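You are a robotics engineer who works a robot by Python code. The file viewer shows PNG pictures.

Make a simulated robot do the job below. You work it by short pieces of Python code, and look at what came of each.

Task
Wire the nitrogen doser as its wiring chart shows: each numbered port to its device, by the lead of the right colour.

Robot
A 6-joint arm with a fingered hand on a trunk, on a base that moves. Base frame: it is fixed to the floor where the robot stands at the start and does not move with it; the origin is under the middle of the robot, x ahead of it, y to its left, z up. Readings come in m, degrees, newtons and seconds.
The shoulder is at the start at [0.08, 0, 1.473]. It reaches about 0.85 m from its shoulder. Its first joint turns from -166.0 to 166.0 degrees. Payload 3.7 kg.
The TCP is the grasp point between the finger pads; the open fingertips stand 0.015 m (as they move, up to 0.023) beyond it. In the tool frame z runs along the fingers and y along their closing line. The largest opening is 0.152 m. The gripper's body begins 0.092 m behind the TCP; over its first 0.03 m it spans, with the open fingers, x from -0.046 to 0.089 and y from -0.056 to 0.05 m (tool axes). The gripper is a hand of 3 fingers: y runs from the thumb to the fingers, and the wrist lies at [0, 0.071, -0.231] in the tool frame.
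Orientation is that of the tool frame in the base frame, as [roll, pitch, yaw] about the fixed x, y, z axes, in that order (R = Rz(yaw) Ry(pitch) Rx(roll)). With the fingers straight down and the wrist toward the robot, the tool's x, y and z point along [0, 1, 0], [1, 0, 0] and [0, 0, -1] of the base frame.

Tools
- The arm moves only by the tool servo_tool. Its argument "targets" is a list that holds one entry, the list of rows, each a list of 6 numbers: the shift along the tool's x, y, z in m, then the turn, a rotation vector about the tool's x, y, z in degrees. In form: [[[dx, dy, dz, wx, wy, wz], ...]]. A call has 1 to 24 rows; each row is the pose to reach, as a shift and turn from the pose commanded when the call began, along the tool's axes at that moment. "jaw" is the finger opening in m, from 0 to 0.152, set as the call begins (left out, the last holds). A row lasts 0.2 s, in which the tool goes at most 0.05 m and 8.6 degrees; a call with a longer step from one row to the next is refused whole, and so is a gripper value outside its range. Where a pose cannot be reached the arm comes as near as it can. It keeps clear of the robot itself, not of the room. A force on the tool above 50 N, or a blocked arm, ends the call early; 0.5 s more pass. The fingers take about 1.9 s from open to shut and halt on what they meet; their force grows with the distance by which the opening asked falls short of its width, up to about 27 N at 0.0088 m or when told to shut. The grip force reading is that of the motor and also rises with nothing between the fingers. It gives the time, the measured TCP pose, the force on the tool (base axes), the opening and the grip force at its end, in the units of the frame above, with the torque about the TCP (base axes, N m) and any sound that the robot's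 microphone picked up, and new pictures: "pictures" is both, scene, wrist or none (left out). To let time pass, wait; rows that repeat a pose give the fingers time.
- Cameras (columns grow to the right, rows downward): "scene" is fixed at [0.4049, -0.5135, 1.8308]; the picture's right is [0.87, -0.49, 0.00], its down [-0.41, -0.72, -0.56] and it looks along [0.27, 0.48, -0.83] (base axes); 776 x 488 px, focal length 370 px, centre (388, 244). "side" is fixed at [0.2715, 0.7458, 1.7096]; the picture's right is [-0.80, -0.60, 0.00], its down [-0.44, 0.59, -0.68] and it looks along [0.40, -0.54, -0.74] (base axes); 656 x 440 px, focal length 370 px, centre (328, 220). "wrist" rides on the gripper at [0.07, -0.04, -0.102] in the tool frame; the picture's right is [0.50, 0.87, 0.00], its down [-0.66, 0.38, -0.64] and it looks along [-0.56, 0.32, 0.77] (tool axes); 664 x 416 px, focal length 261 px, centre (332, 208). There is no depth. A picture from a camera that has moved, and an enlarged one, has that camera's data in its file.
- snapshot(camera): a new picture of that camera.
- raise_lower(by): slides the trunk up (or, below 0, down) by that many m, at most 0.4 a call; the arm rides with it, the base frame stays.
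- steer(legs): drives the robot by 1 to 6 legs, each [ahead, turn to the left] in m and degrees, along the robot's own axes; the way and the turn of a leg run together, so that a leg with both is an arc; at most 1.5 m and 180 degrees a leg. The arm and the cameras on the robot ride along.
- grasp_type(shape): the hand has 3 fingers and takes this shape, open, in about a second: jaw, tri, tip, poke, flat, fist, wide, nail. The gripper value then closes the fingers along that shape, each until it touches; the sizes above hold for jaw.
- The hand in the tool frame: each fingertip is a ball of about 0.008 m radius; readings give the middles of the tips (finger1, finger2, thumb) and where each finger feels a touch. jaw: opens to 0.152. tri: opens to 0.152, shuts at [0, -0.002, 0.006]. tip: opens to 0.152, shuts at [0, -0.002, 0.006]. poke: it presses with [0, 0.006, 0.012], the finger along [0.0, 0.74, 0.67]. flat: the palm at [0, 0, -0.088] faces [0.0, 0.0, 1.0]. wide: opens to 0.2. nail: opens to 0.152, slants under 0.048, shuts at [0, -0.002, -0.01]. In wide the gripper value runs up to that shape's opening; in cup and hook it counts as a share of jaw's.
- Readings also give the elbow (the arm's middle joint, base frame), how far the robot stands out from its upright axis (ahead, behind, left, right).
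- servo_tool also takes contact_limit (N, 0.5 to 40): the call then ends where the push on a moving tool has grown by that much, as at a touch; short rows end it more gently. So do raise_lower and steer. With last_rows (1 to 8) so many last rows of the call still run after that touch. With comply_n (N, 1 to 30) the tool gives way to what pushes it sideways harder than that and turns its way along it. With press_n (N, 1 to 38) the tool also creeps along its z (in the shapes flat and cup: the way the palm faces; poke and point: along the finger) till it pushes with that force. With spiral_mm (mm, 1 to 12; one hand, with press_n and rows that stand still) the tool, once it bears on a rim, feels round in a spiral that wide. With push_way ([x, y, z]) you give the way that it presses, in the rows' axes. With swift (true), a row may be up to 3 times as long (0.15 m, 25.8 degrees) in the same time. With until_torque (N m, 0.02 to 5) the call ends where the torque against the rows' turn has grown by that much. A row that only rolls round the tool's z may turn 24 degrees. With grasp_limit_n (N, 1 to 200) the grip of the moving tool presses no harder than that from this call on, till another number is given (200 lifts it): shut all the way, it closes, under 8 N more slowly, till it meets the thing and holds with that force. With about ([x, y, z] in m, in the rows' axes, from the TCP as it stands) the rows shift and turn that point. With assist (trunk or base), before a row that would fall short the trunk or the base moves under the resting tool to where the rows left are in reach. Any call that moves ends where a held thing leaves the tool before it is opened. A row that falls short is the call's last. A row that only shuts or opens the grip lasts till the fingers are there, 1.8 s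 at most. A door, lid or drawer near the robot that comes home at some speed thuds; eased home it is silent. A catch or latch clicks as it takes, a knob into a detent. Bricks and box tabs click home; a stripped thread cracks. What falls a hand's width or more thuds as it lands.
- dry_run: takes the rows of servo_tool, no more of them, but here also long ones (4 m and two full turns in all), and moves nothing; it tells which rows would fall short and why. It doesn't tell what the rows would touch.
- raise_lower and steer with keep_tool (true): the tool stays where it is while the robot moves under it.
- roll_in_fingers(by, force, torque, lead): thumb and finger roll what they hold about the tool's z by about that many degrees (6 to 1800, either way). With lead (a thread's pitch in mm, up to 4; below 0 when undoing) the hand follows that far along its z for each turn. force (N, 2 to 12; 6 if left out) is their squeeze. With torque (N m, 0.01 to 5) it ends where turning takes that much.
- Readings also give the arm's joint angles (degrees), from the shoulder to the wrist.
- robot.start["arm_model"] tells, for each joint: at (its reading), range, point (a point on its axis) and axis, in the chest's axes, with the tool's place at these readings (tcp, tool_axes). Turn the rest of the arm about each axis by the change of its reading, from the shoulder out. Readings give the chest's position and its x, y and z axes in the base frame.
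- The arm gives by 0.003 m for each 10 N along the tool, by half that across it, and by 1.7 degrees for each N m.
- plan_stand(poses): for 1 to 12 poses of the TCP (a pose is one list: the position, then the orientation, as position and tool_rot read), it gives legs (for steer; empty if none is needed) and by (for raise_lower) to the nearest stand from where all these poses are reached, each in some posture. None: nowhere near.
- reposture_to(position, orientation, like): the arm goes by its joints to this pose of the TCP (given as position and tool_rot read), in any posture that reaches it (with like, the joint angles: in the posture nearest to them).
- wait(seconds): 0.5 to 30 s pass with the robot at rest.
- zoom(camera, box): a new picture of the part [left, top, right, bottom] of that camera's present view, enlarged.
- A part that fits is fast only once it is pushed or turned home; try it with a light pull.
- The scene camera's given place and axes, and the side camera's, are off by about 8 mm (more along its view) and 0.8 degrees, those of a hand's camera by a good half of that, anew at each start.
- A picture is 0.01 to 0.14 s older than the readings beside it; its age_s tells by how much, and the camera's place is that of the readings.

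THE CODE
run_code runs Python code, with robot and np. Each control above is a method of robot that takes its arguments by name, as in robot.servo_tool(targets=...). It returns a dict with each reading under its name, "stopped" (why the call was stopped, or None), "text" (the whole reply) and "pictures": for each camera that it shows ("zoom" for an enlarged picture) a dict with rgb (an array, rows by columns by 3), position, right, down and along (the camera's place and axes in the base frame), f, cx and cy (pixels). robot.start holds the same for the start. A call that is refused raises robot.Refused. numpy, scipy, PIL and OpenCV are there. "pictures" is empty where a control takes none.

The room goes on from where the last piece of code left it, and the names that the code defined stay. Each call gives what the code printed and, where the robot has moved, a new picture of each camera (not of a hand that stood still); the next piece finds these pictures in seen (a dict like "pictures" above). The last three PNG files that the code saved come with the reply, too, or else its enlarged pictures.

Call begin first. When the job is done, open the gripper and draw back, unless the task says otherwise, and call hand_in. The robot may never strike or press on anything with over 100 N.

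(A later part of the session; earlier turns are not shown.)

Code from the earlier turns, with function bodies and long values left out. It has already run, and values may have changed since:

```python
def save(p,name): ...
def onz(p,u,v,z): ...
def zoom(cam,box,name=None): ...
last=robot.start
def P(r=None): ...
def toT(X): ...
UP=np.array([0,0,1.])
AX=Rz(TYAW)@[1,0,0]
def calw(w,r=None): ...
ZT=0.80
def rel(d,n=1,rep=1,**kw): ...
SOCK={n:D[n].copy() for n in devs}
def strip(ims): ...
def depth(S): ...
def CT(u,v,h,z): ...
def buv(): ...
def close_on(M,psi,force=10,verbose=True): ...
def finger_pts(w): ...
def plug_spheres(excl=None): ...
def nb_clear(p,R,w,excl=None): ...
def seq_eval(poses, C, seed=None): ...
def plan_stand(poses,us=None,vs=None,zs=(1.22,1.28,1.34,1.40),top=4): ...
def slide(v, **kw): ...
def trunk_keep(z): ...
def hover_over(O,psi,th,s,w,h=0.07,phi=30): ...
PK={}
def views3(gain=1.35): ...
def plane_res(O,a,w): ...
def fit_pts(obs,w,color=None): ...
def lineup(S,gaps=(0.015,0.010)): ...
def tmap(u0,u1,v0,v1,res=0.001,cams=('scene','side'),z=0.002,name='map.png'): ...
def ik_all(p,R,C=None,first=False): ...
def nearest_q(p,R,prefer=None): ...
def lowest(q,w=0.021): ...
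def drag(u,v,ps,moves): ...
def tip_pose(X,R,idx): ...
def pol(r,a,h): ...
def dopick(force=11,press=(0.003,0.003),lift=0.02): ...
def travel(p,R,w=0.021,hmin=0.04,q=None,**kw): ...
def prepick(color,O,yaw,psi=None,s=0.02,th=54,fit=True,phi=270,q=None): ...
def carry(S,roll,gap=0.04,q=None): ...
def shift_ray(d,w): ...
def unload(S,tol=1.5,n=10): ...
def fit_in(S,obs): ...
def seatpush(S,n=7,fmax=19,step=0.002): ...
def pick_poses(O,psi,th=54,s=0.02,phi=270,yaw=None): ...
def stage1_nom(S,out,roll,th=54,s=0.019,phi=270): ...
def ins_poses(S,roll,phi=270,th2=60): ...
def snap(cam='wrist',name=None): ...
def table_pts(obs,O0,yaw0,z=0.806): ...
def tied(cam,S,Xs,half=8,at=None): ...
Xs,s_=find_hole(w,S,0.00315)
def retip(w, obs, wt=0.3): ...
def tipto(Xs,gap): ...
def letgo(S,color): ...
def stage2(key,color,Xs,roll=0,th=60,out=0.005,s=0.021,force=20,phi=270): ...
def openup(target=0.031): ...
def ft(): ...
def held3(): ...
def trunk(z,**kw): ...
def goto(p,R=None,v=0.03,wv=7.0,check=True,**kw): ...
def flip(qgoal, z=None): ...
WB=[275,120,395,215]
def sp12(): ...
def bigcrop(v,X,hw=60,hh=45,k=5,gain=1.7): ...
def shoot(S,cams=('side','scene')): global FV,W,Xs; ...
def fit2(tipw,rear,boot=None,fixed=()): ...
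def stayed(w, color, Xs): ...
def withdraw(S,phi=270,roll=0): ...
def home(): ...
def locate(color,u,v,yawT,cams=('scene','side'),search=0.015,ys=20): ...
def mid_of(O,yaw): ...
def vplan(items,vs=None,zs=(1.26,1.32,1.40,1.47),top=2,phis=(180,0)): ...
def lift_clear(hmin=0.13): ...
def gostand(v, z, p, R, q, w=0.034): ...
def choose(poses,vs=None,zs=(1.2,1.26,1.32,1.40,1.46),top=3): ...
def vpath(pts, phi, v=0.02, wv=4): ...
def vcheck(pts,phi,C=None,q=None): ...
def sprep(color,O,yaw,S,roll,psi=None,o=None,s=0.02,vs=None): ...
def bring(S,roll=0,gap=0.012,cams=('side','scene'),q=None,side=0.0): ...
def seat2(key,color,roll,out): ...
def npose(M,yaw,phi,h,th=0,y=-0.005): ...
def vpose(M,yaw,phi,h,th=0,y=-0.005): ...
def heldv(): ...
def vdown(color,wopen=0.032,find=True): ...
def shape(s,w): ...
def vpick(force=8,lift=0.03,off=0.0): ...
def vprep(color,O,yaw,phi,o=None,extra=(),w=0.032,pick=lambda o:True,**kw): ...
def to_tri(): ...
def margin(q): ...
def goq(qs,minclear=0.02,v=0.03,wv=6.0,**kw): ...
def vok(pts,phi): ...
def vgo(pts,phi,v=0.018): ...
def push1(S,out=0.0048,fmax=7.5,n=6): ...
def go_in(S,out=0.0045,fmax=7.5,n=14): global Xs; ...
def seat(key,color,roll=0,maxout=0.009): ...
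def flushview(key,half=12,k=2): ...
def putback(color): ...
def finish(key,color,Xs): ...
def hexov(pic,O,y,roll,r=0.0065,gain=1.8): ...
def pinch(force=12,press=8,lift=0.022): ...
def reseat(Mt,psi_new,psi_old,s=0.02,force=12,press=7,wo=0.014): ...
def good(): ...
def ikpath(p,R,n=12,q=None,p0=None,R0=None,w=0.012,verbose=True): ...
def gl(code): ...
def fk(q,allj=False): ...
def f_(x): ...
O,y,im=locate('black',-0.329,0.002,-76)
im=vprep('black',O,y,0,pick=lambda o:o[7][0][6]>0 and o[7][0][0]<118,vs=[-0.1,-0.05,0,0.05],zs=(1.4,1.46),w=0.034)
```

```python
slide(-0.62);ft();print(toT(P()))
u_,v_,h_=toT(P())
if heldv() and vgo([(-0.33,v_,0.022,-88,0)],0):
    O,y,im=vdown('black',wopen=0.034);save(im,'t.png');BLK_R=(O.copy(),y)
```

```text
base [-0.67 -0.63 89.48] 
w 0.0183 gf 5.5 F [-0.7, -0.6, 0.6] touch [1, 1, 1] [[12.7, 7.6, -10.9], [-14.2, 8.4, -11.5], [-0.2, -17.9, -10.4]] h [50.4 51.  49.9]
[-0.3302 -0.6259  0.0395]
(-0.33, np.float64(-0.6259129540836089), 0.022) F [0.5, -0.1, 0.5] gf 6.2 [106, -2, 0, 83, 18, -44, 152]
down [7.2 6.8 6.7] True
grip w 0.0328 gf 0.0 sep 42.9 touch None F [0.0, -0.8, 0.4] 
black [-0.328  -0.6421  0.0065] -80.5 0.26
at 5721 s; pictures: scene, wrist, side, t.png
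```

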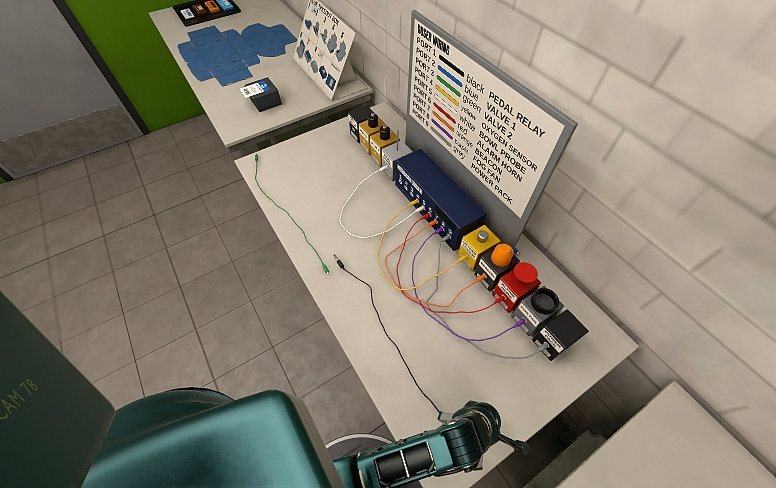

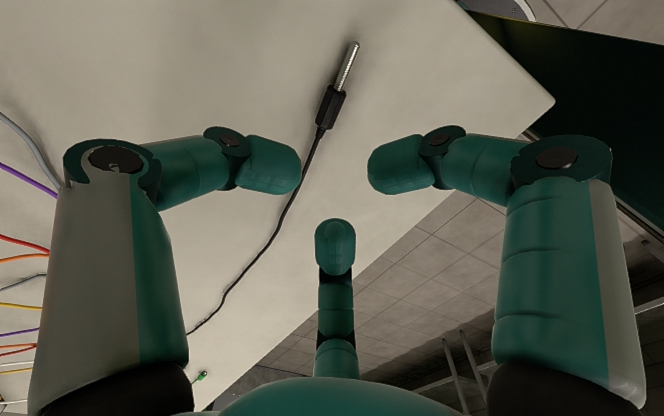

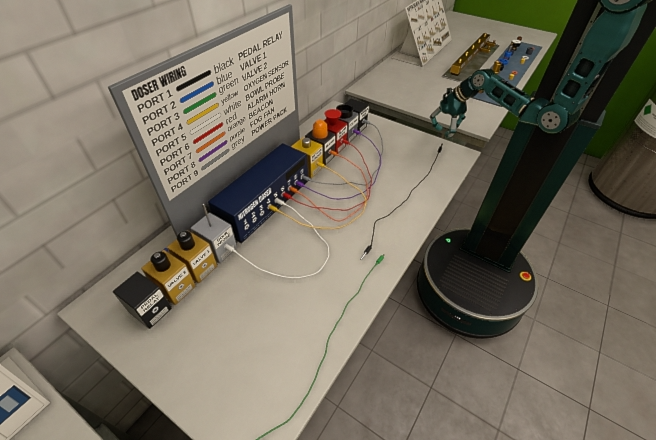

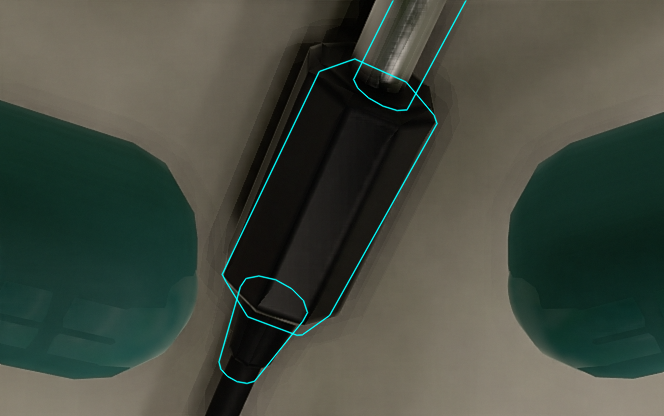

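```python
O,y,im=locate('green',-0.39,-0.025,-90);save(im,'t0.png')
im=vprep('green',O,y,0,pick=lambda o:o[7][0][6]>0 and o[7][0][0]<120,vs=[-0.15,-0.1,-0.05,0,0.05],zs=(1.4,1.46),w=0.030);save(im,'t.png')
print(toT(PK['O']),PK['yaw'],last['joint angles'],buv())
```

```text
scene [0.5441 0.0941 0.806 ] -88.5 0.28
side [0.5427 0.096  0.806 ] -90.2 0.41
green [-0.3923 -0.0232  0.006 ] -90.2
(np.float64(14.2), np.float64(-0.67), 0, 1.46, 16, 0.1755) [112. -13.   0. 107.  15. -56. 156.]
via QT
base [-0.666  0.012 89.58 ] 
wrist fit [1.3 0.4] -90.2 0.46
[-0.392  -0.0246  0.006 ] -90.23213949722731 [115.6, -12.2, 0.0, 95.8, 19.9, -47.8, 148.2] [-0.6657  0.0117 89.58  ]
at 5732 s; pictures: scene, wrist, side, t0.png, t.png
```

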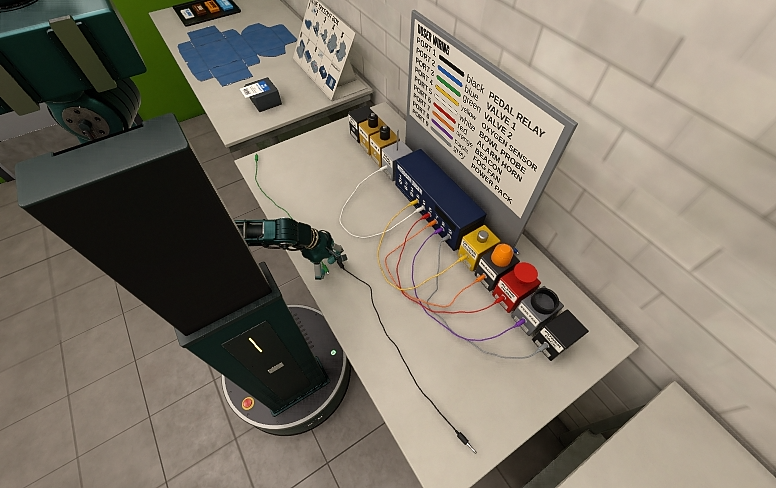

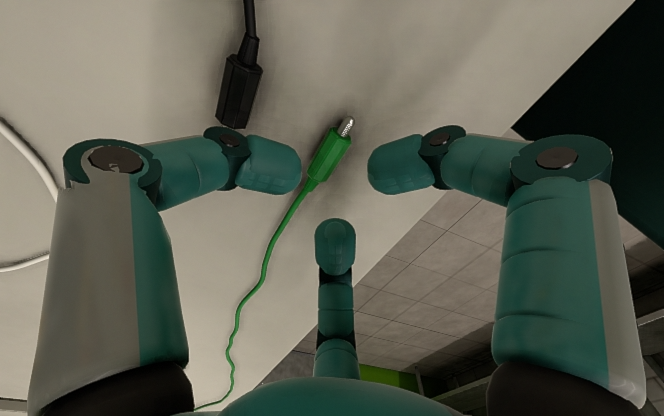

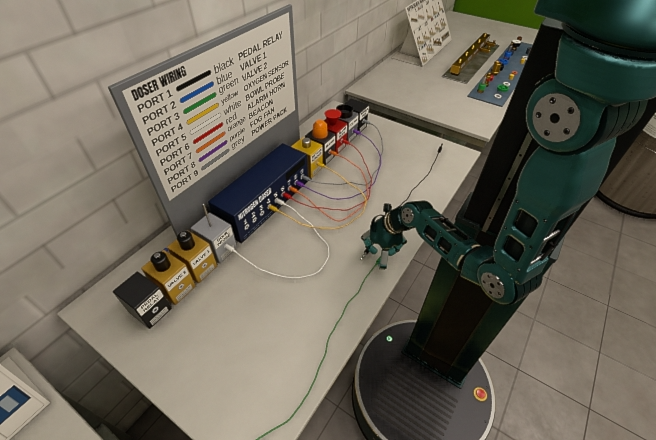

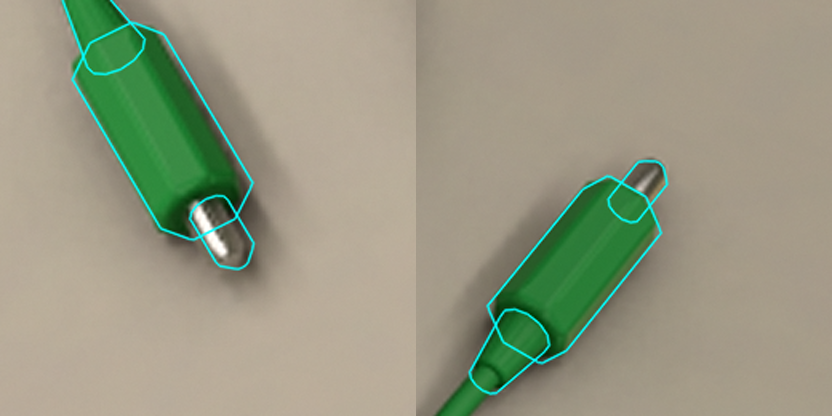

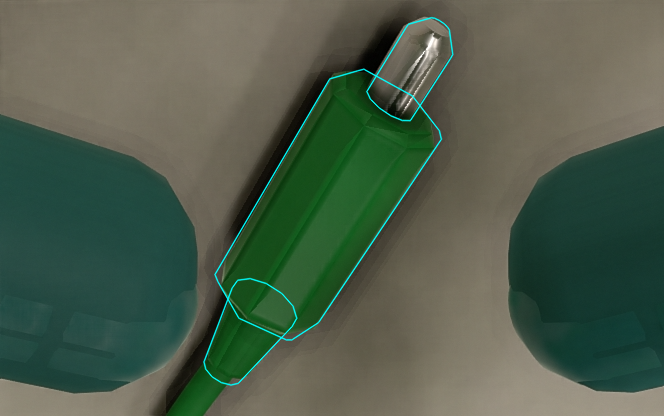

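```python
if vpick():
    pts=[(-0.385,-0.03,0.10,-80,0)]
    ok=vgo(pts,0)
    if ok:
        slide(-0.08);ft();print(toT(P()))
        pts=[(-0.33,-0.07,0.2,-60,0),(-0.28,0.02,0.22,-35,3),(-0.26,0.08,0.2,-15,8)];vcheck(pts,0);ok=vgo(pts,0)
        vcheck([(-0.2,0.10,0.06,-5,12),(-0.13,0.115,0.04,0,16),(-0.10,0.12,0.022,0,17)],0,C=CT(*buv(),1.32))
```

```text
w 0.0101 gf 8.5 F [0.4, 0.0, 1.4] touch [1, 1, 1] [[6.2, 3.9, -13.2], [-7.8, 4.1, -11.0], [-0.3, -18.9, -7.8]] h [19.  16.7 13.8]
w 0.01 gf 8.8 F [0.6, -0.1, 0.3] touch [1, 1, 1] [[6.2, 3.9, -13.2], [-7.8, 4.1, -11.0], [-0.3, -18.9, -7.8]] h [46.  43.8 40.7]
(-0.385, -0.03, 0.1) F [0.0, 0.1, 0.2] gf 8.0 [123, -9, 0, 107, 28, -70, 133]
base [-0.665 -0.08  90.28 ] 
w 0.0097 gf 8.2 F [-0.7, 0.5, 0.2] touch [1, 1, 1] [[6.2, 3.9, -13.2], [-7.8, 4.1, -11.0], [-0.3, -18.9, -7.8]] h [103.3 101.2  97.8]
[-0.3893 -0.1164  0.0901]
(-0.33, -0.07, 0.2) [113, 2, 0, 118, 31, -92, 136] err 0.0000 margin 23 (0.274, 'table')
(-0.28, 0.02, 0.22) [97, 10, 0, 112, 33, -97, 129] err 0.0000 margin 18 (0.2595, 'doser')
(-0.26, 0.08, 0.2) [88, 12, 0, 104, 36, -94, 114] err 0.0000 margin 21 (0.2323, 'doser')
(-0.33, -0.07, 0.2) F [0.2, 0.0, -0.1] gf 7.8 [112, 2, 0, 118, 30, -92, 136]
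(-0.28, 0.02, 0.22) F [0.8, -0.4, 1.4] gf 8.1 [96, 10, 0, 112, 33, -97, 130]
(-0.26, 0.08, 0.2) F [-0.9, -0.3, -0.1] gf 8.3 [88, 12, 0, 104, 35, -94, 114]
(-0.2, 0.1, 0.06) [86, 21, 0, 90, 38, -92, 102] err 0.0000 margin 23 (0.1248, 'table')
(-0.13, 0.115, 0.04) [86, 32, 0, 66, 39, -81, 88] err 0.0000 margin 34 (0.0708, 'doser')
(-0.1, 0.12, 0.022) [85, 39, 0, 49, 41, -72, 81] err 0.0000 margin 43 (0.0401, 'doser')
at 5748 s; pictures: scene, wrist, side
```

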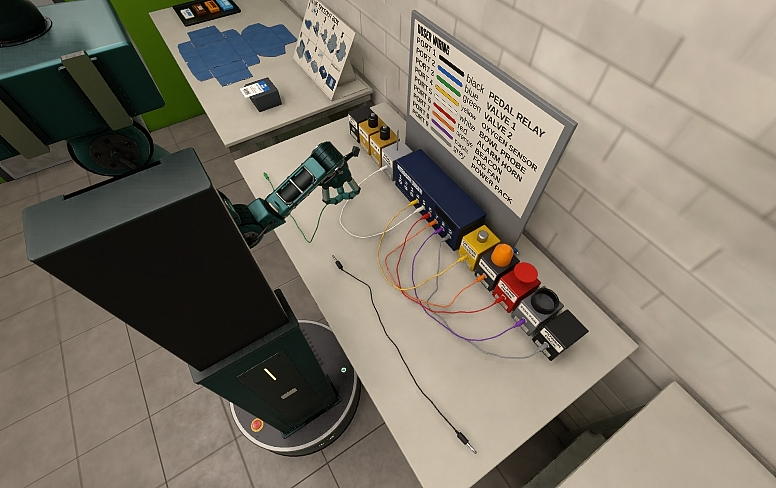

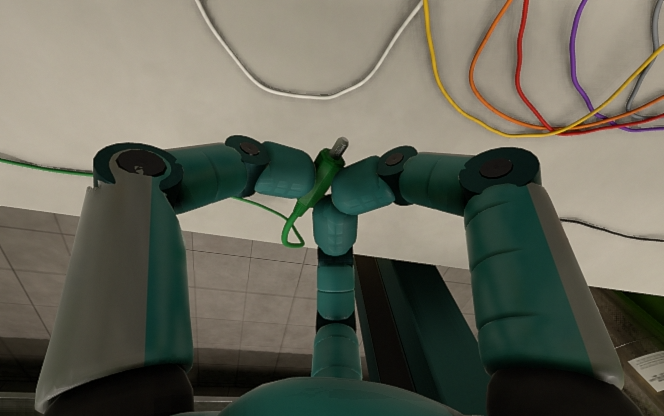

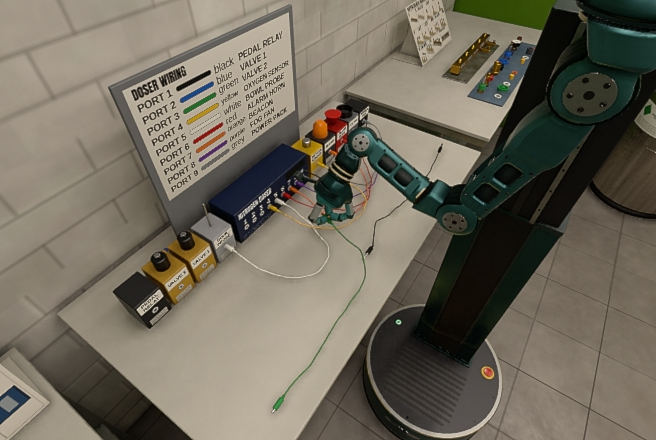

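```python
trunk(1.36);ok=vgo([(-0.2,0.10,0.07,-5,12)],0)
if ok:
    trunk(1.32,keep_tool=True);ok=vgo([(-0.13,0.115,0.045,0,16),(-0.10,0.125,0.027,0,17)],0)
ft()
if ok:
    O,y,im=vdown('green');save(im,'t.png')
```

```text
(-0.2, 0.1, 0.07) F [0.2, 0.1, -0.1] gf 8.2 [87, 20, 0, 84, 38, -87, 98]
(-0.13, 0.115, 0.045) F [-0.3, -0.3, -0.4] gf 7.9 [86, 32, 0, 66, 39, -82, 90]
(-0.1, 0.125, 0.027) F [0.5, -0.4, -0.3] gf 7.8 [85, 38, 0, 51, 41, -73, 82]
w 0.0091 gf 7.8 F [0.5, -0.4, -0.3] touch [0, 1, 1] [[6.7, 4.5, -11.9], [-7.8, 4.1, -11.0], [-0.3, -18.9, -7.8]] h [33.  27.9 27.2]
down [20.8 15.7 15.5] True
grip w 0.0305 gf 0.0 sep 41.4 touch None F [-0.3, -0.7, -0.5] 
green [-0.0849  0.127   0.006 ] -1.2 0.35
at 5762 s; pictures: scene, wrist, side, t.png
```

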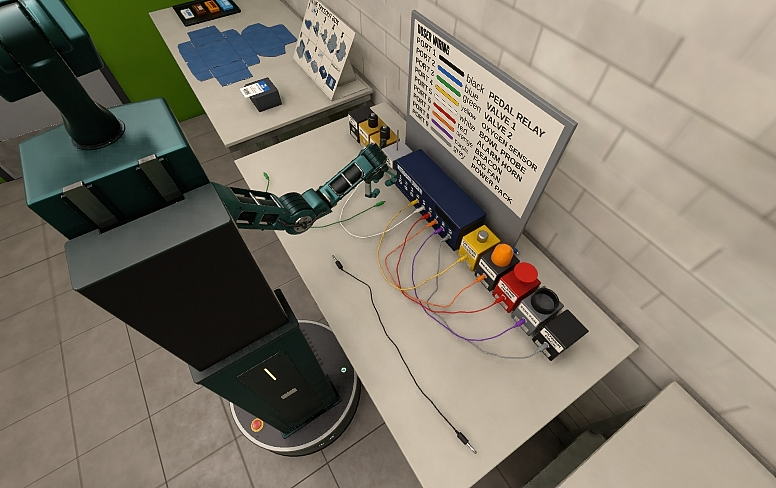

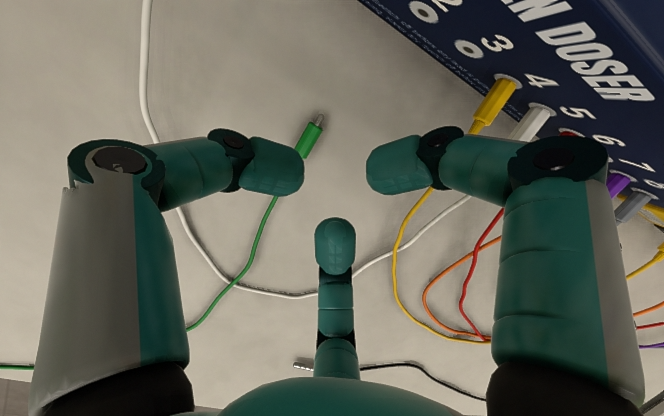

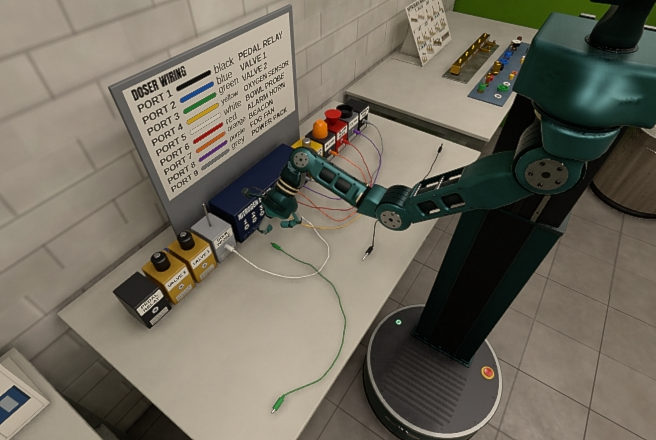

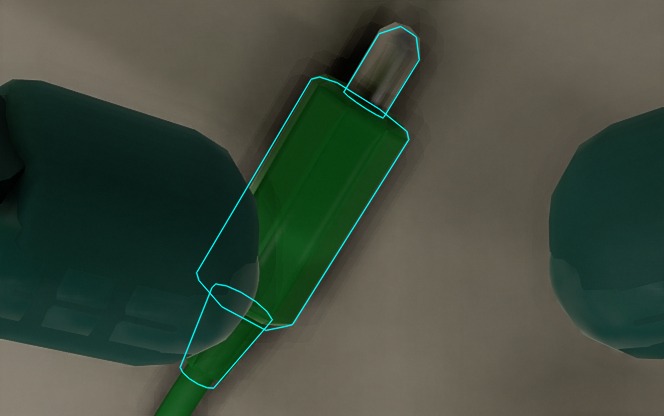

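```python
def good(): return last['gripper_force']>3 and sp12()>20.3
S=SOCK[3];to_tri();im=sprep('green',O,y,S,-37,psi=y+6)
print(pinch(),sp12())
W1=calw(zoom('wrist',WB));save(strip([im,np.clip(W1['rgb']*1.5,0,255).astype(np.uint8)]),'t.png')
```

```text
(np.float64(23.9), np.float64(-0.665), np.float64(-0.2), 1.26, 25, 0.0405, 0.0004) [  54.   19.   80.  -83.  -34. -101.] [  61.   34.   42. -133.  -32.  -83.]
(np.float64(18.1), np.float64(-0.665), np.float64(-0.2), 1.2, 18, 0.0388, 0.0004) [  54.   21.   91.  -66.  -37. -122.] [  61.   30.   62. -105.  -24. -114.]
(np.float64(17.4), np.float64(-0.665), np.float64(0.2), 1.26, 18, 0.0405, 0.0004) [116.  12.  91.  74. -29. 110.] [114.  27.  54. 120. -34.  23.]
base [-0.666 -0.201 90.28 ] 
wrist fit: moved(a,l) [1.5 0.4] yaw -0.1 score 0.32
[54.7, 19.6, 0.0, 69.3, -98.8, -33.9, -82.2]
w 0.0163 gf 0.0 F [-0.1, 0.3, 7.3] touch [1, 1, 0] [[14.3, 8.4, 6.4], [-14.4, 8.2, 6.4], [0.1, -16.1, 6.0]] h [ 8.2  8.5 28.3]
w 0.0055 gf 11.9 F [0.1, -0.6, 9.7] touch [1, 1, 1] [[12.3, 7.9, 4.7], [-11.0, 6.1, 6.4], [-0.1, -2.8, 4.1]] h [ 8.3  8.8 17.4]
w 0.0051 gf 12.1 F [-0.4, -0.4, -0.4] touch [1, 1, 1] [[10.5, 6.7, 6.4], [-11.0, 6.1, 6.4], [-0.4, -3.1, 3.1]] h [26.  26.5 35.9]
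True 21.50837046361253
at 5793 s; pictures: scene, wrist, side, t.png
```

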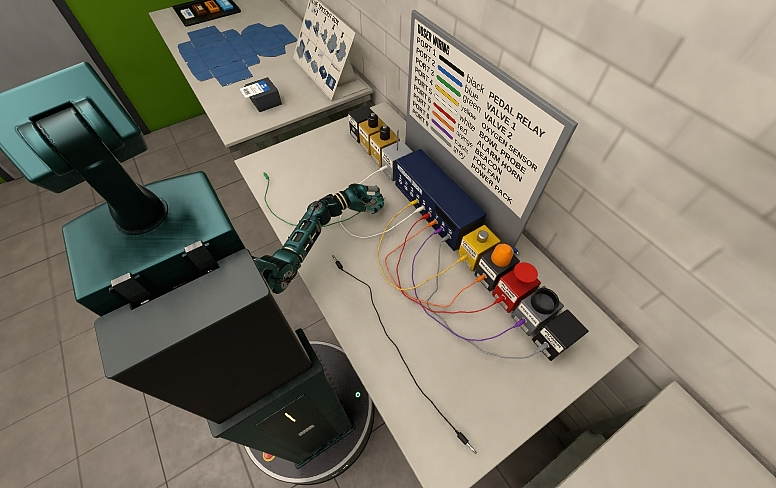

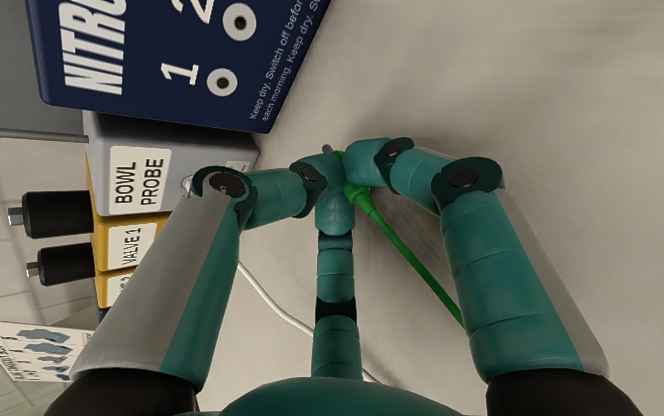

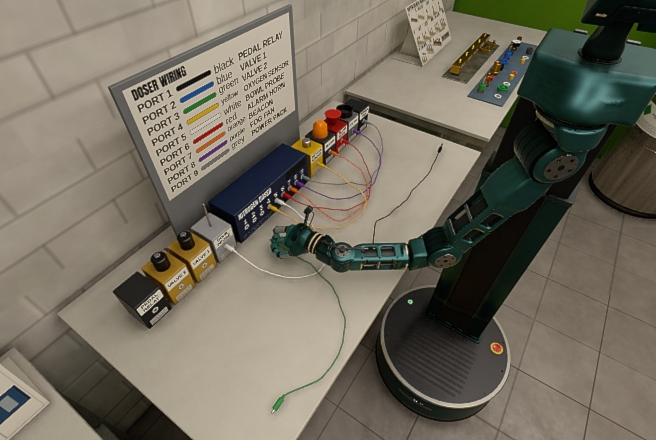

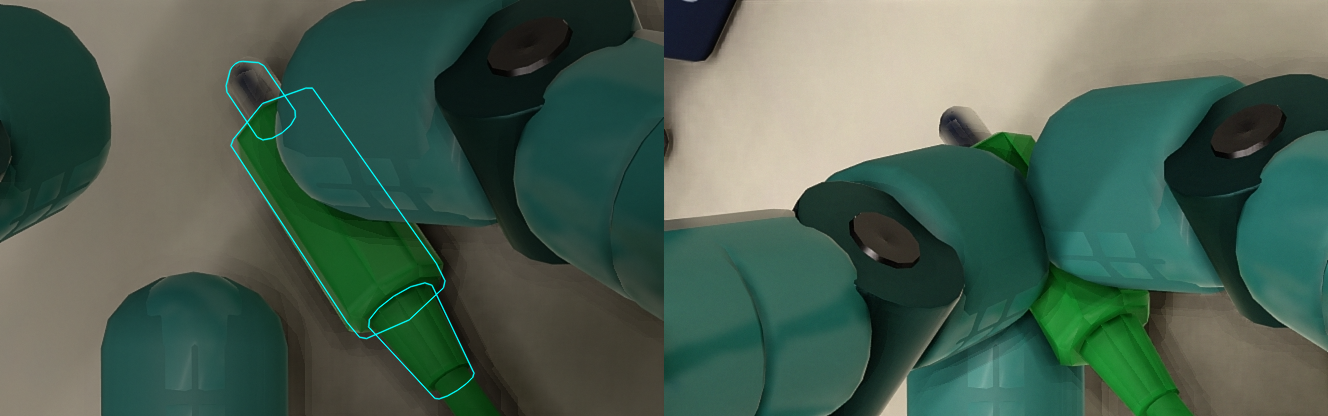

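```python
print(bring(S,-18,cams=('side','scene'),side=0.008))
```

```text
grip w 0.0062 gf 12.1 sep 22.4 touch [1, 1, 1] F [0.1, 0.5, 0.0] 
grip w 0.0057 gf 11.9 sep 21.4 touch [1, 1, 1] F [0.2, -0.2, 0.6] 
wrist hole 0.97 [-0.  -1.6  0.8]
side hole score 0.98 [-0.  -1.6  0.9]
scene hole score 0.98 [-0.  -1.6  1. ]
nominal tip px [[285.0, 126.0], [426.0, 296.0], [198.0, 273.0]]
True
at 5797 s; pictures: scene, wrist, side, v0.png, v1.png, v2.png
```

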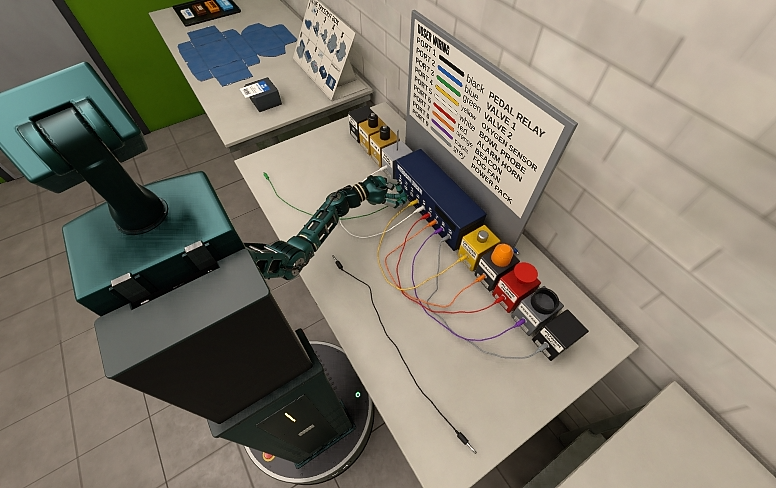

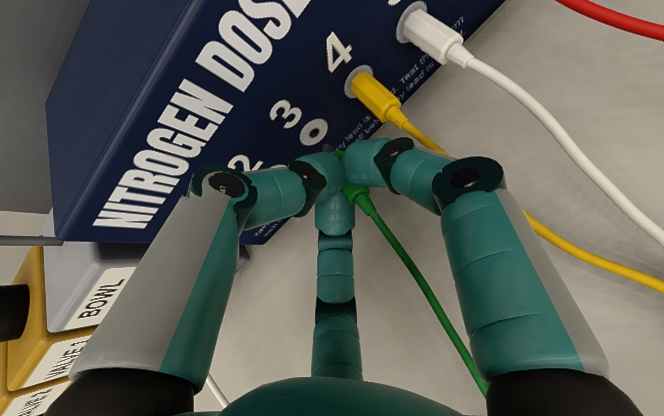

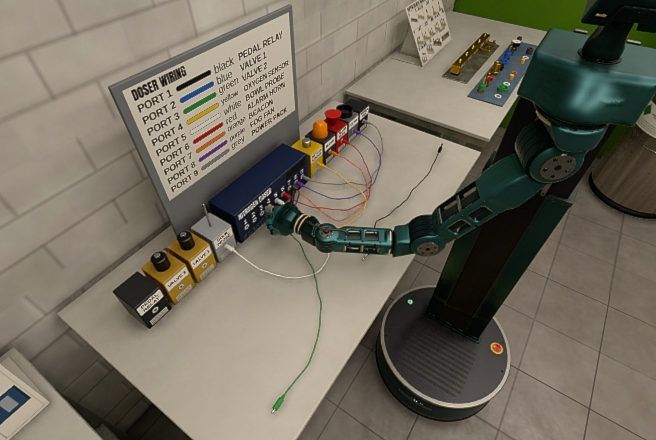

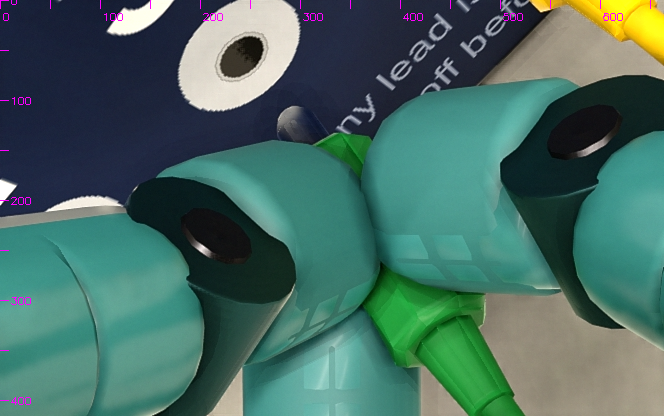

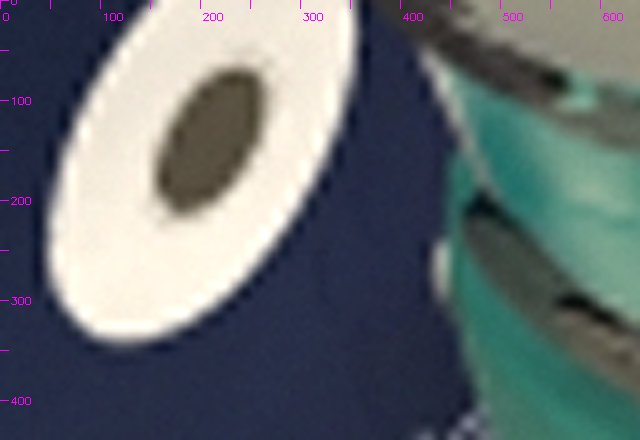

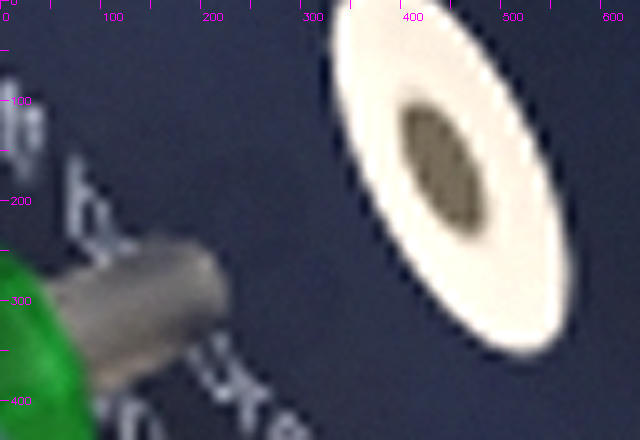

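```python
ov=fit2((287,114),(446,334),(497,405),fixed=[(0,440,260),(1,215,270)])
ims=go_in(S,out=0.0043,fmax=7);save(strip([ov]+ims),'t.png');print(depth(Xs))
```

```text
res [-0.   0.1 -0.1 -0.2  0.7  0.8 -0.4 -0.1  0.8  0.4 -0.4 -0.9  0.8] yaw,pitch [ 0.9 -0.2] lat,up,skew,s [  0.6   4.2   2.3 -20.1]
grip w 0.0064 gf 12.0 sep 21.4 touch [1, 1, 1] F [-0.1, 0.4, -0.5] 
aim: hole score 0.96 seen-nominal [-0.  -0.7  0. ] gap 5.9 err(l,up) [-0.28 -0.23] axis [ 3.1 -0. ]
front-to-face 9.0 F(a,l,u) [ 0.3 -0.1 -1.1] w 0.0062 11.6 {} 
front-to-face 8.3 F(a,l,u) [-1.4  0.2 -1.4] w 0.0062 12.1 {} 
front-to-face 6.1 F(a,l,u) [-2.8  0.8  0.4] w 0.0062 12.0 {} 
front-to-face 5.7 F(a,l,u) [-2.8 -0.2  0.2] w 0.0062 12.1 {} 
front-to-face 4.4 F(a,l,u) [-5.4  0.7 -0.4] w 0.0063 12.2 {} 
front-to-face 3.6 F(a,l,u) [-7.7 -0.3  0.9] w 0.0064 11.6 {} 
grip w 0.0064 gf 11.6 sep 21.6 touch [1, 1, 1] F [-7.7, -0.7, 0.9] 
-0.0035527493260102093
at 5806 s; pictures: scene, wrist, side, t.png
```

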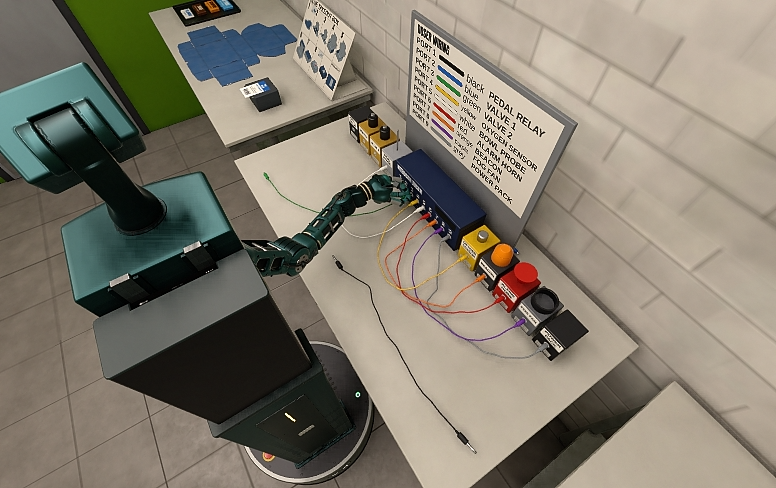

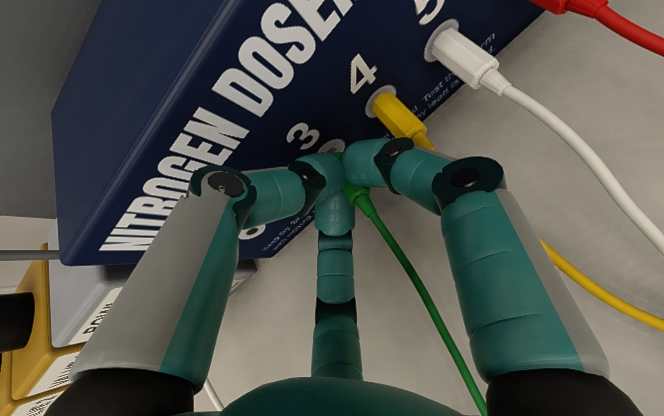

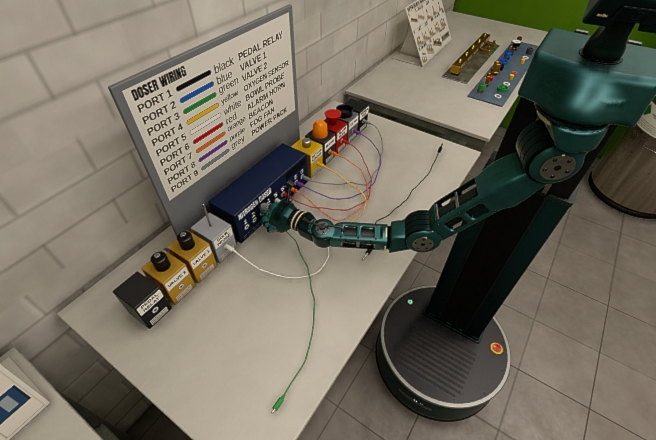

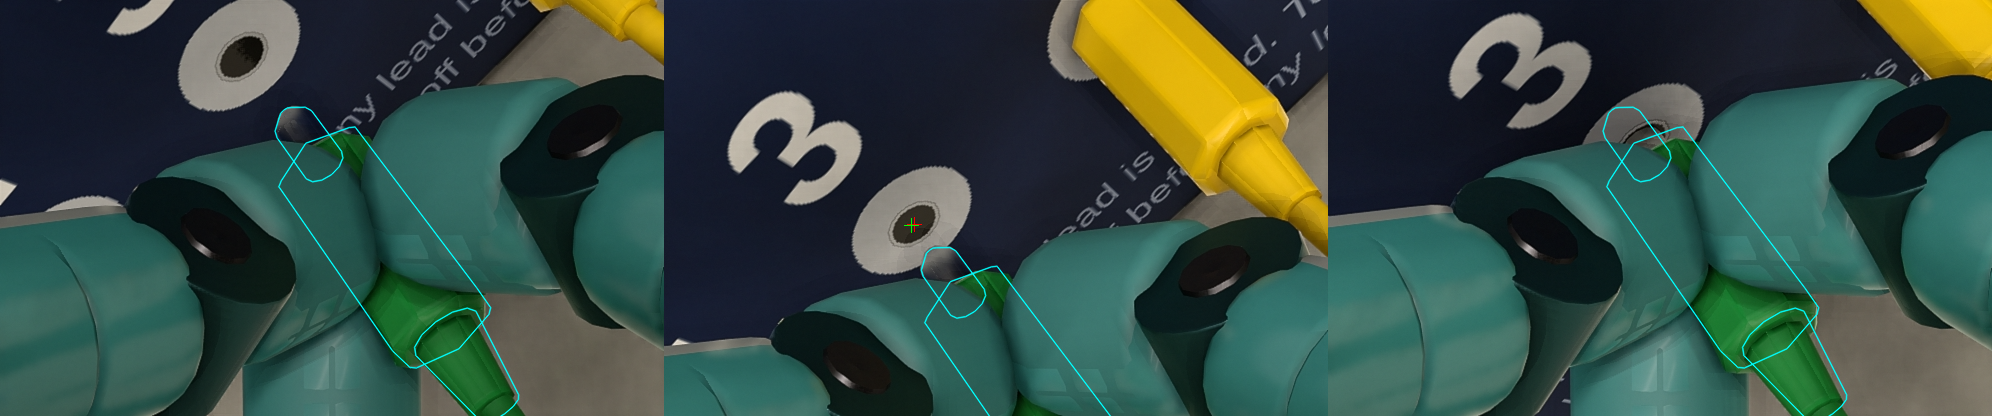

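```python
ok=seat(3,'green',-37,maxout=0.0075);print(ok)
if ok:
    withdraw(Xs,270,-37); rel(UP*0.06-AX*0.05,n=4); home(); save(flushview(3),'t2.png')
```

```text
grip w 0.006 gf 12.3 sep 21.6 touch [1, 1, 1] F [0.8, -0.5, -0.3] 
grip w 0.0144 gf 0.1 sep 27.6 touch None F [-0.6, 1.0, 0.1] 
grip w 0.0143 gf 0.1 sep 26.5 touch None F [0.4, -0.3, -0.1] 
grip w 0.0211 gf 0.0 sep 31.9 touch None F [-0.1, 0.4, -0.3] 
out 6.0 score 0.30
clear (0.009, 'doser', 12) (1.8, 5.2, 7.0)
grip w 0.0211 gf 0.2 sep 31.9 touch None F [0.4, 0.5, -0.6] 
grip w 0.0198 gf 8.7 sep 22.3 touch [1, 1, 1] F [-0.1, -0.3, 0.4] 
grip w 0.0192 gf 20.4 sep 21.0 touch [1, 1, 1] F [2.2, 0.8, 0.5] 
[[-31.4, -8.7, 6.1], [-30.5, 7.2, -7.5], [-23.1, 8.0, 10.9]]
[-27.6   2.5   2.1] F [-2.2  0.2  1.2] w 0.0189 20.4 [1, 1, 1] [] 
[-27.2   2.3   2. ] F [-5.6  1.9  1.6] w 0.019 20.0 [1, 1, 1] [] 
[-26.8   3.5   0.6] F [-7.8  1.2  2.3] w 0.0191 19.3 [1, 1, 1] [] 
[-24.9   4.    1.6] F [-10.8   1.4   2.2] w 0.0197 19.8 [1, 1, 1] [] 
[-25.6   3.3   2.2] F [-12.    0.9   2.4] w 0.0198 20.2 [1, 1, 1] [] 
[-23.2   1.6   3. ] F [-11.9  -0.1   1.2] w 0.0203 20.2 [1, 1, 1] [] 
[-20.9   3.3   3. ] F [-12.1  -0.2   2.6] w 0.0197 20.4 [1, 1, 1] ['heard: snap'] 
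press [-21.    2.6   1.5] [-6.  -0.   3.4] []
pull [-22.7   1.8   2.6] [2.9 1.6 2.7]
grip w 0.0263 gf 0.2 sep 35.5 touch None F [-0.6, 0.2, -0.4] 
True
grip w 0.026 gf 0.1 sep 35.5 touch None F [0.6, 0.3, -0.3] 
F [-0.1, -0.6, 0.4] None
at 5851 s; pictures: scene, wrist, side, t.png, t2.png
```

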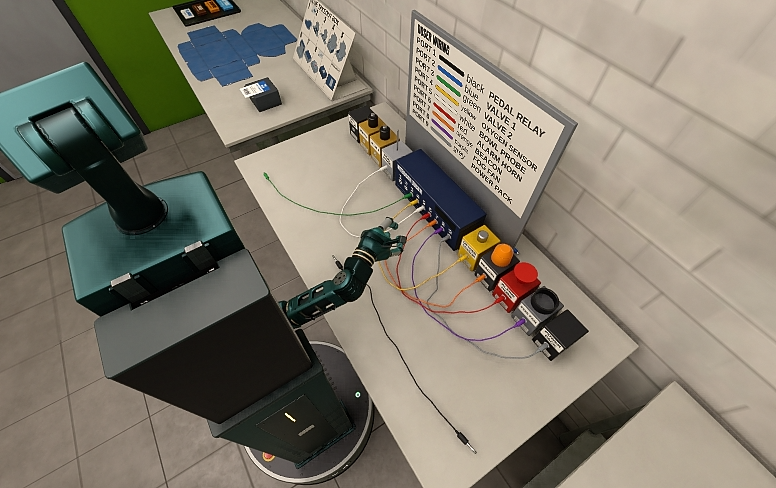

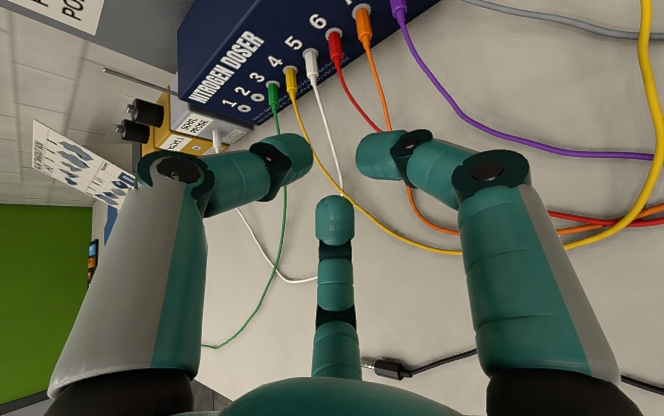

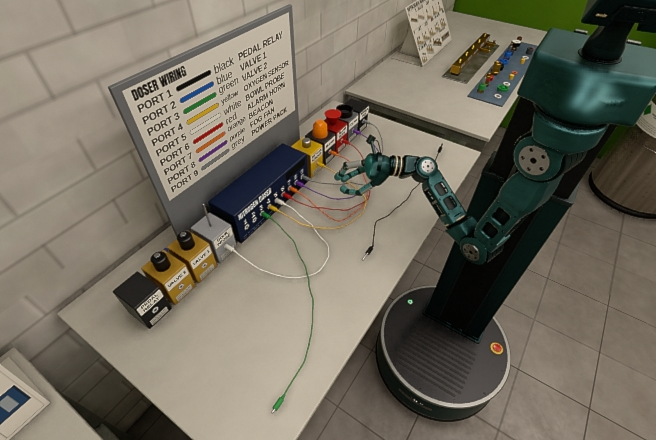

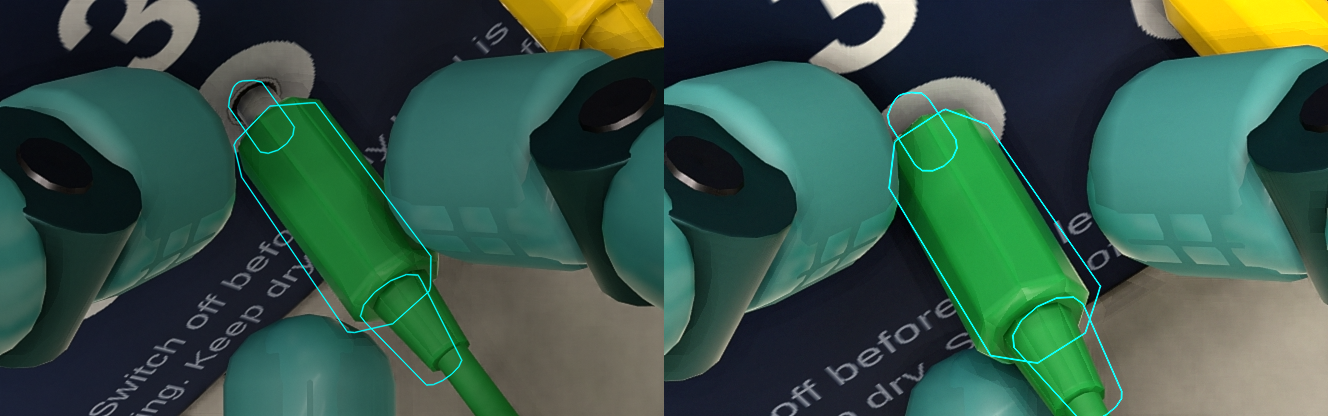

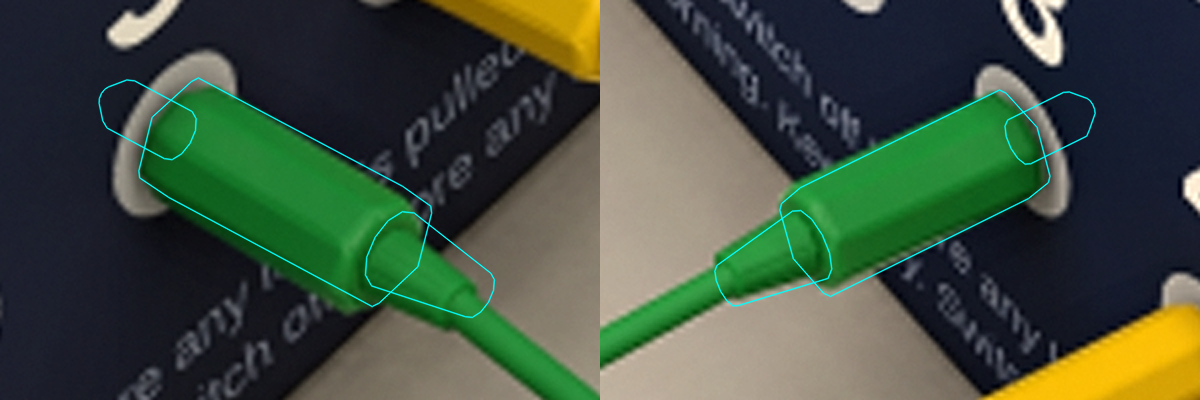

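```python
pc=seen['side'];X=onz(pc,277,405,ZT+0.006);print(toT(X))
u_,v_,h_=toT(X)
O,y,im=locate('green',u_,v_+0.012,85,search=0.02,ys=30);save(im,'t0.png')
im=vprep('green',O,y,180,pick=lambda o:o[7][0][6]<0,vs=[0.2,0.25,0.3,0.35],zs=(1.36,1.4,1.46),w=0.032);save(im,'t.png')
print(toT(PK['O']),PK['yaw'],last['joint angles'],buv())
```

```text
[-0.3913  0.4886  0.006 ]
scene [0.515  0.6144 0.806 ] 94.6 0.38
side [0.5157 0.6147 0.806 ] 93.6 0.4
green [-0.3938  0.4962  0.006 ] 93.6
(np.float64(28.8), np.float64(-0.666), 0.2, 1.4, 36, 0.1755) [  45.   -2.    0.  109.  -28.  -78. -136.]
base [-0.662  0.202 89.88 ] 
wrist fit [-0.4 -0.8] 93.8 0.49
[-0.3929  0.4958  0.006 ] 93.83469937758667 [44.9, -3.3, 0.0, 100.5, -29.0, -69.2, -131.7] [-0.662   0.2023 89.88  ]
at 5875 s; pictures: scene, wrist, side, t0.png, t.png
```

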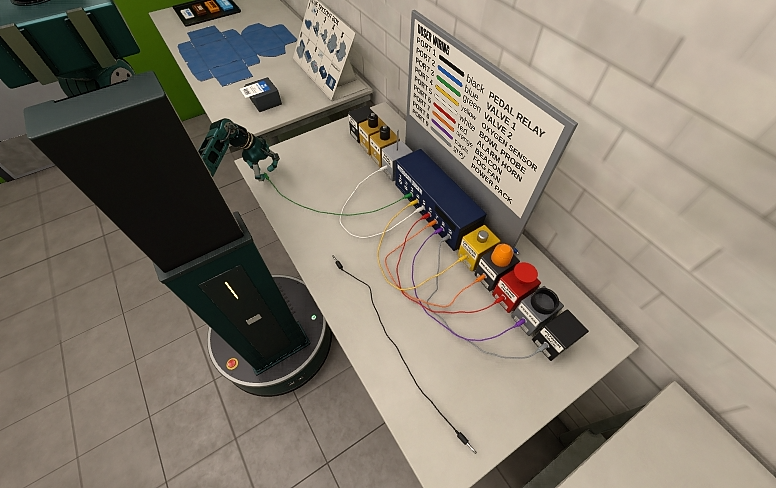

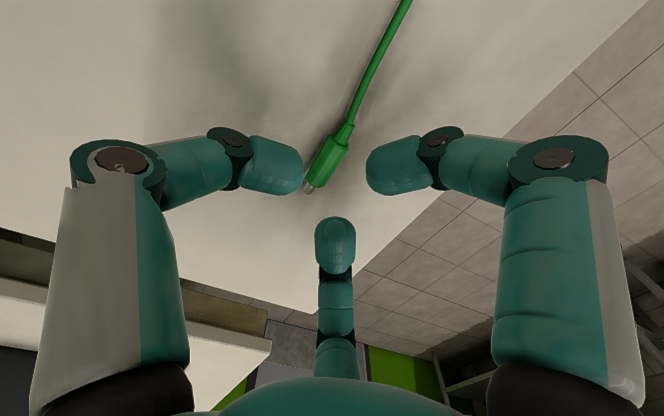

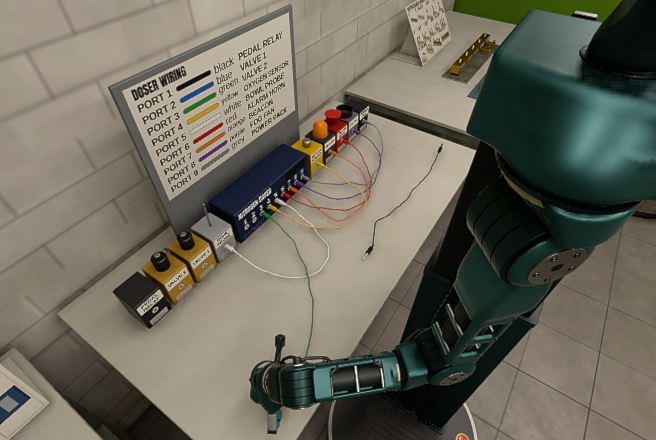

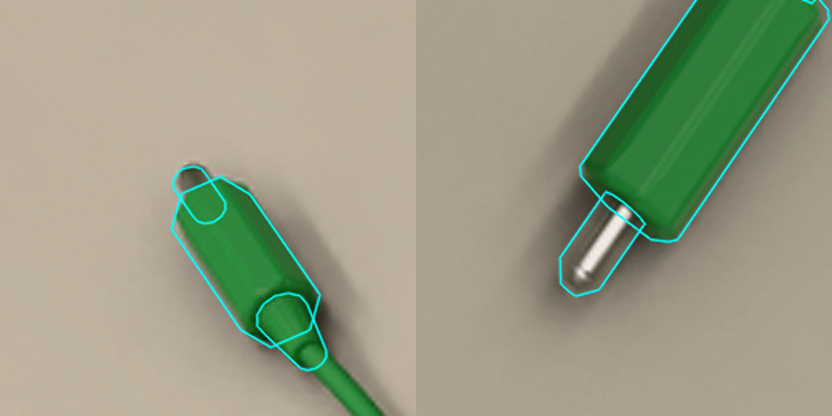

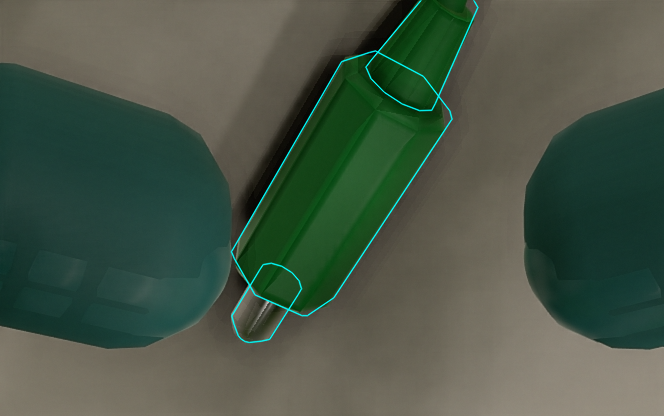

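```python
if vpick():
    ok=vgo([(-0.37,0.46,0.07,75,0),(-0.33,0.44,0.08,58,0)],180)
    if ok:
        trunk(1.33,keep_tool=True);slide(0.45,keep_tool=True);ft();print(last['joint angles'],toT(P()),last['chest position'])
        pts=[(-0.27,0.42,0.06,40,5),(-0.18,0.415,0.045,18,12),(-0.10,0.42,0.024,3,16)];vcheck(pts,180);ok=vgo(pts,180)
    if ok:
        O,y,im=vdown('green');save(im,'t.png')
```

```text
w 0.0162 gf 8.1 F [0.0, 0.8, 3.3] touch [1, 1, 1] [[12.3, 6.6, -11.0], [-11.0, 6.3, -12.1], [-0.1, -17.5, -10.7]] h [7.8 9.  7.7]
w 0.0153 gf 7.9 F [0.0, 0.2, 0.6] touch [1, 1, 1] [[12.3, 6.6, -11.0], [-10.3, 5.8, -11.9], [0.0, -16.9, -9.1]] h [37.  38.  35.2]
(-0.37, 0.46, 0.07) F [1.4, 0.1, -0.1] gf 7.9 [48, 0, 0, 104, -33, -82, -125]
(-0.33, 0.44, 0.08) F [-0.2, -0.4, 0.1] gf 7.9 [54, 6, 0, 99, -37, -88, -116]
base [-0.67   0.451 91.18 ] 
w 0.0156 gf 8.2 F [0.3, 0.0, 0.5] touch [1, 1, 1] [[12.3, 6.6, -11.0], [-10.3, 6.8, -11.1], [0.4, -16.8, -10.8]] h [80.2 80.4 80.1]
[101.2, 0.7, 0.0, 121.1, -13.9, -84.0, -161.4] [-0.3341  0.4452  0.0693] [0.2431, 0.5566, 1.3318]
(-0.27, 0.42, 0.06) [102, 10, 0, 105, -21, -80, -142] err 0.0000 margin 30 (0.1306, 'table')
(-0.18, 0.415, 0.045) [99, 23, 0, 81, -32, -77, -112] err 0.0000 margin 38 (0.1075, 'table')
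(-0.1, 0.42, 0.024) [96, 41, 0, 43, -41, -69, -81] err 0.0000 margin 41 (0.0484, 'devL')
(-0.27, 0.42, 0.06) F [0.2, -0.1, 0.0] gf 7.5 [102, 9, 0, 105, -21, -80, -142]
(-0.18, 0.415, 0.045) F [-0.3, -0.9, 0.0] gf 8.3 [99, 23, 0, 81, -31, -76, -112]
(-0.1, 0.42, 0.024) F [0.6, 1.7, -0.3] gf 8.0 [95, 42, 0, 42, -41, -68, -81]
down [10.1 16.4 13.1] True
grip w 0.0312 gf 0.0 sep 40.8 touch None F [-0.6, -0.6, -0.1] 
green [-0.0819  0.4208  0.006 ] 14.4 0.36
at 5907 s; pictures: scene, wrist, side, t.png
```

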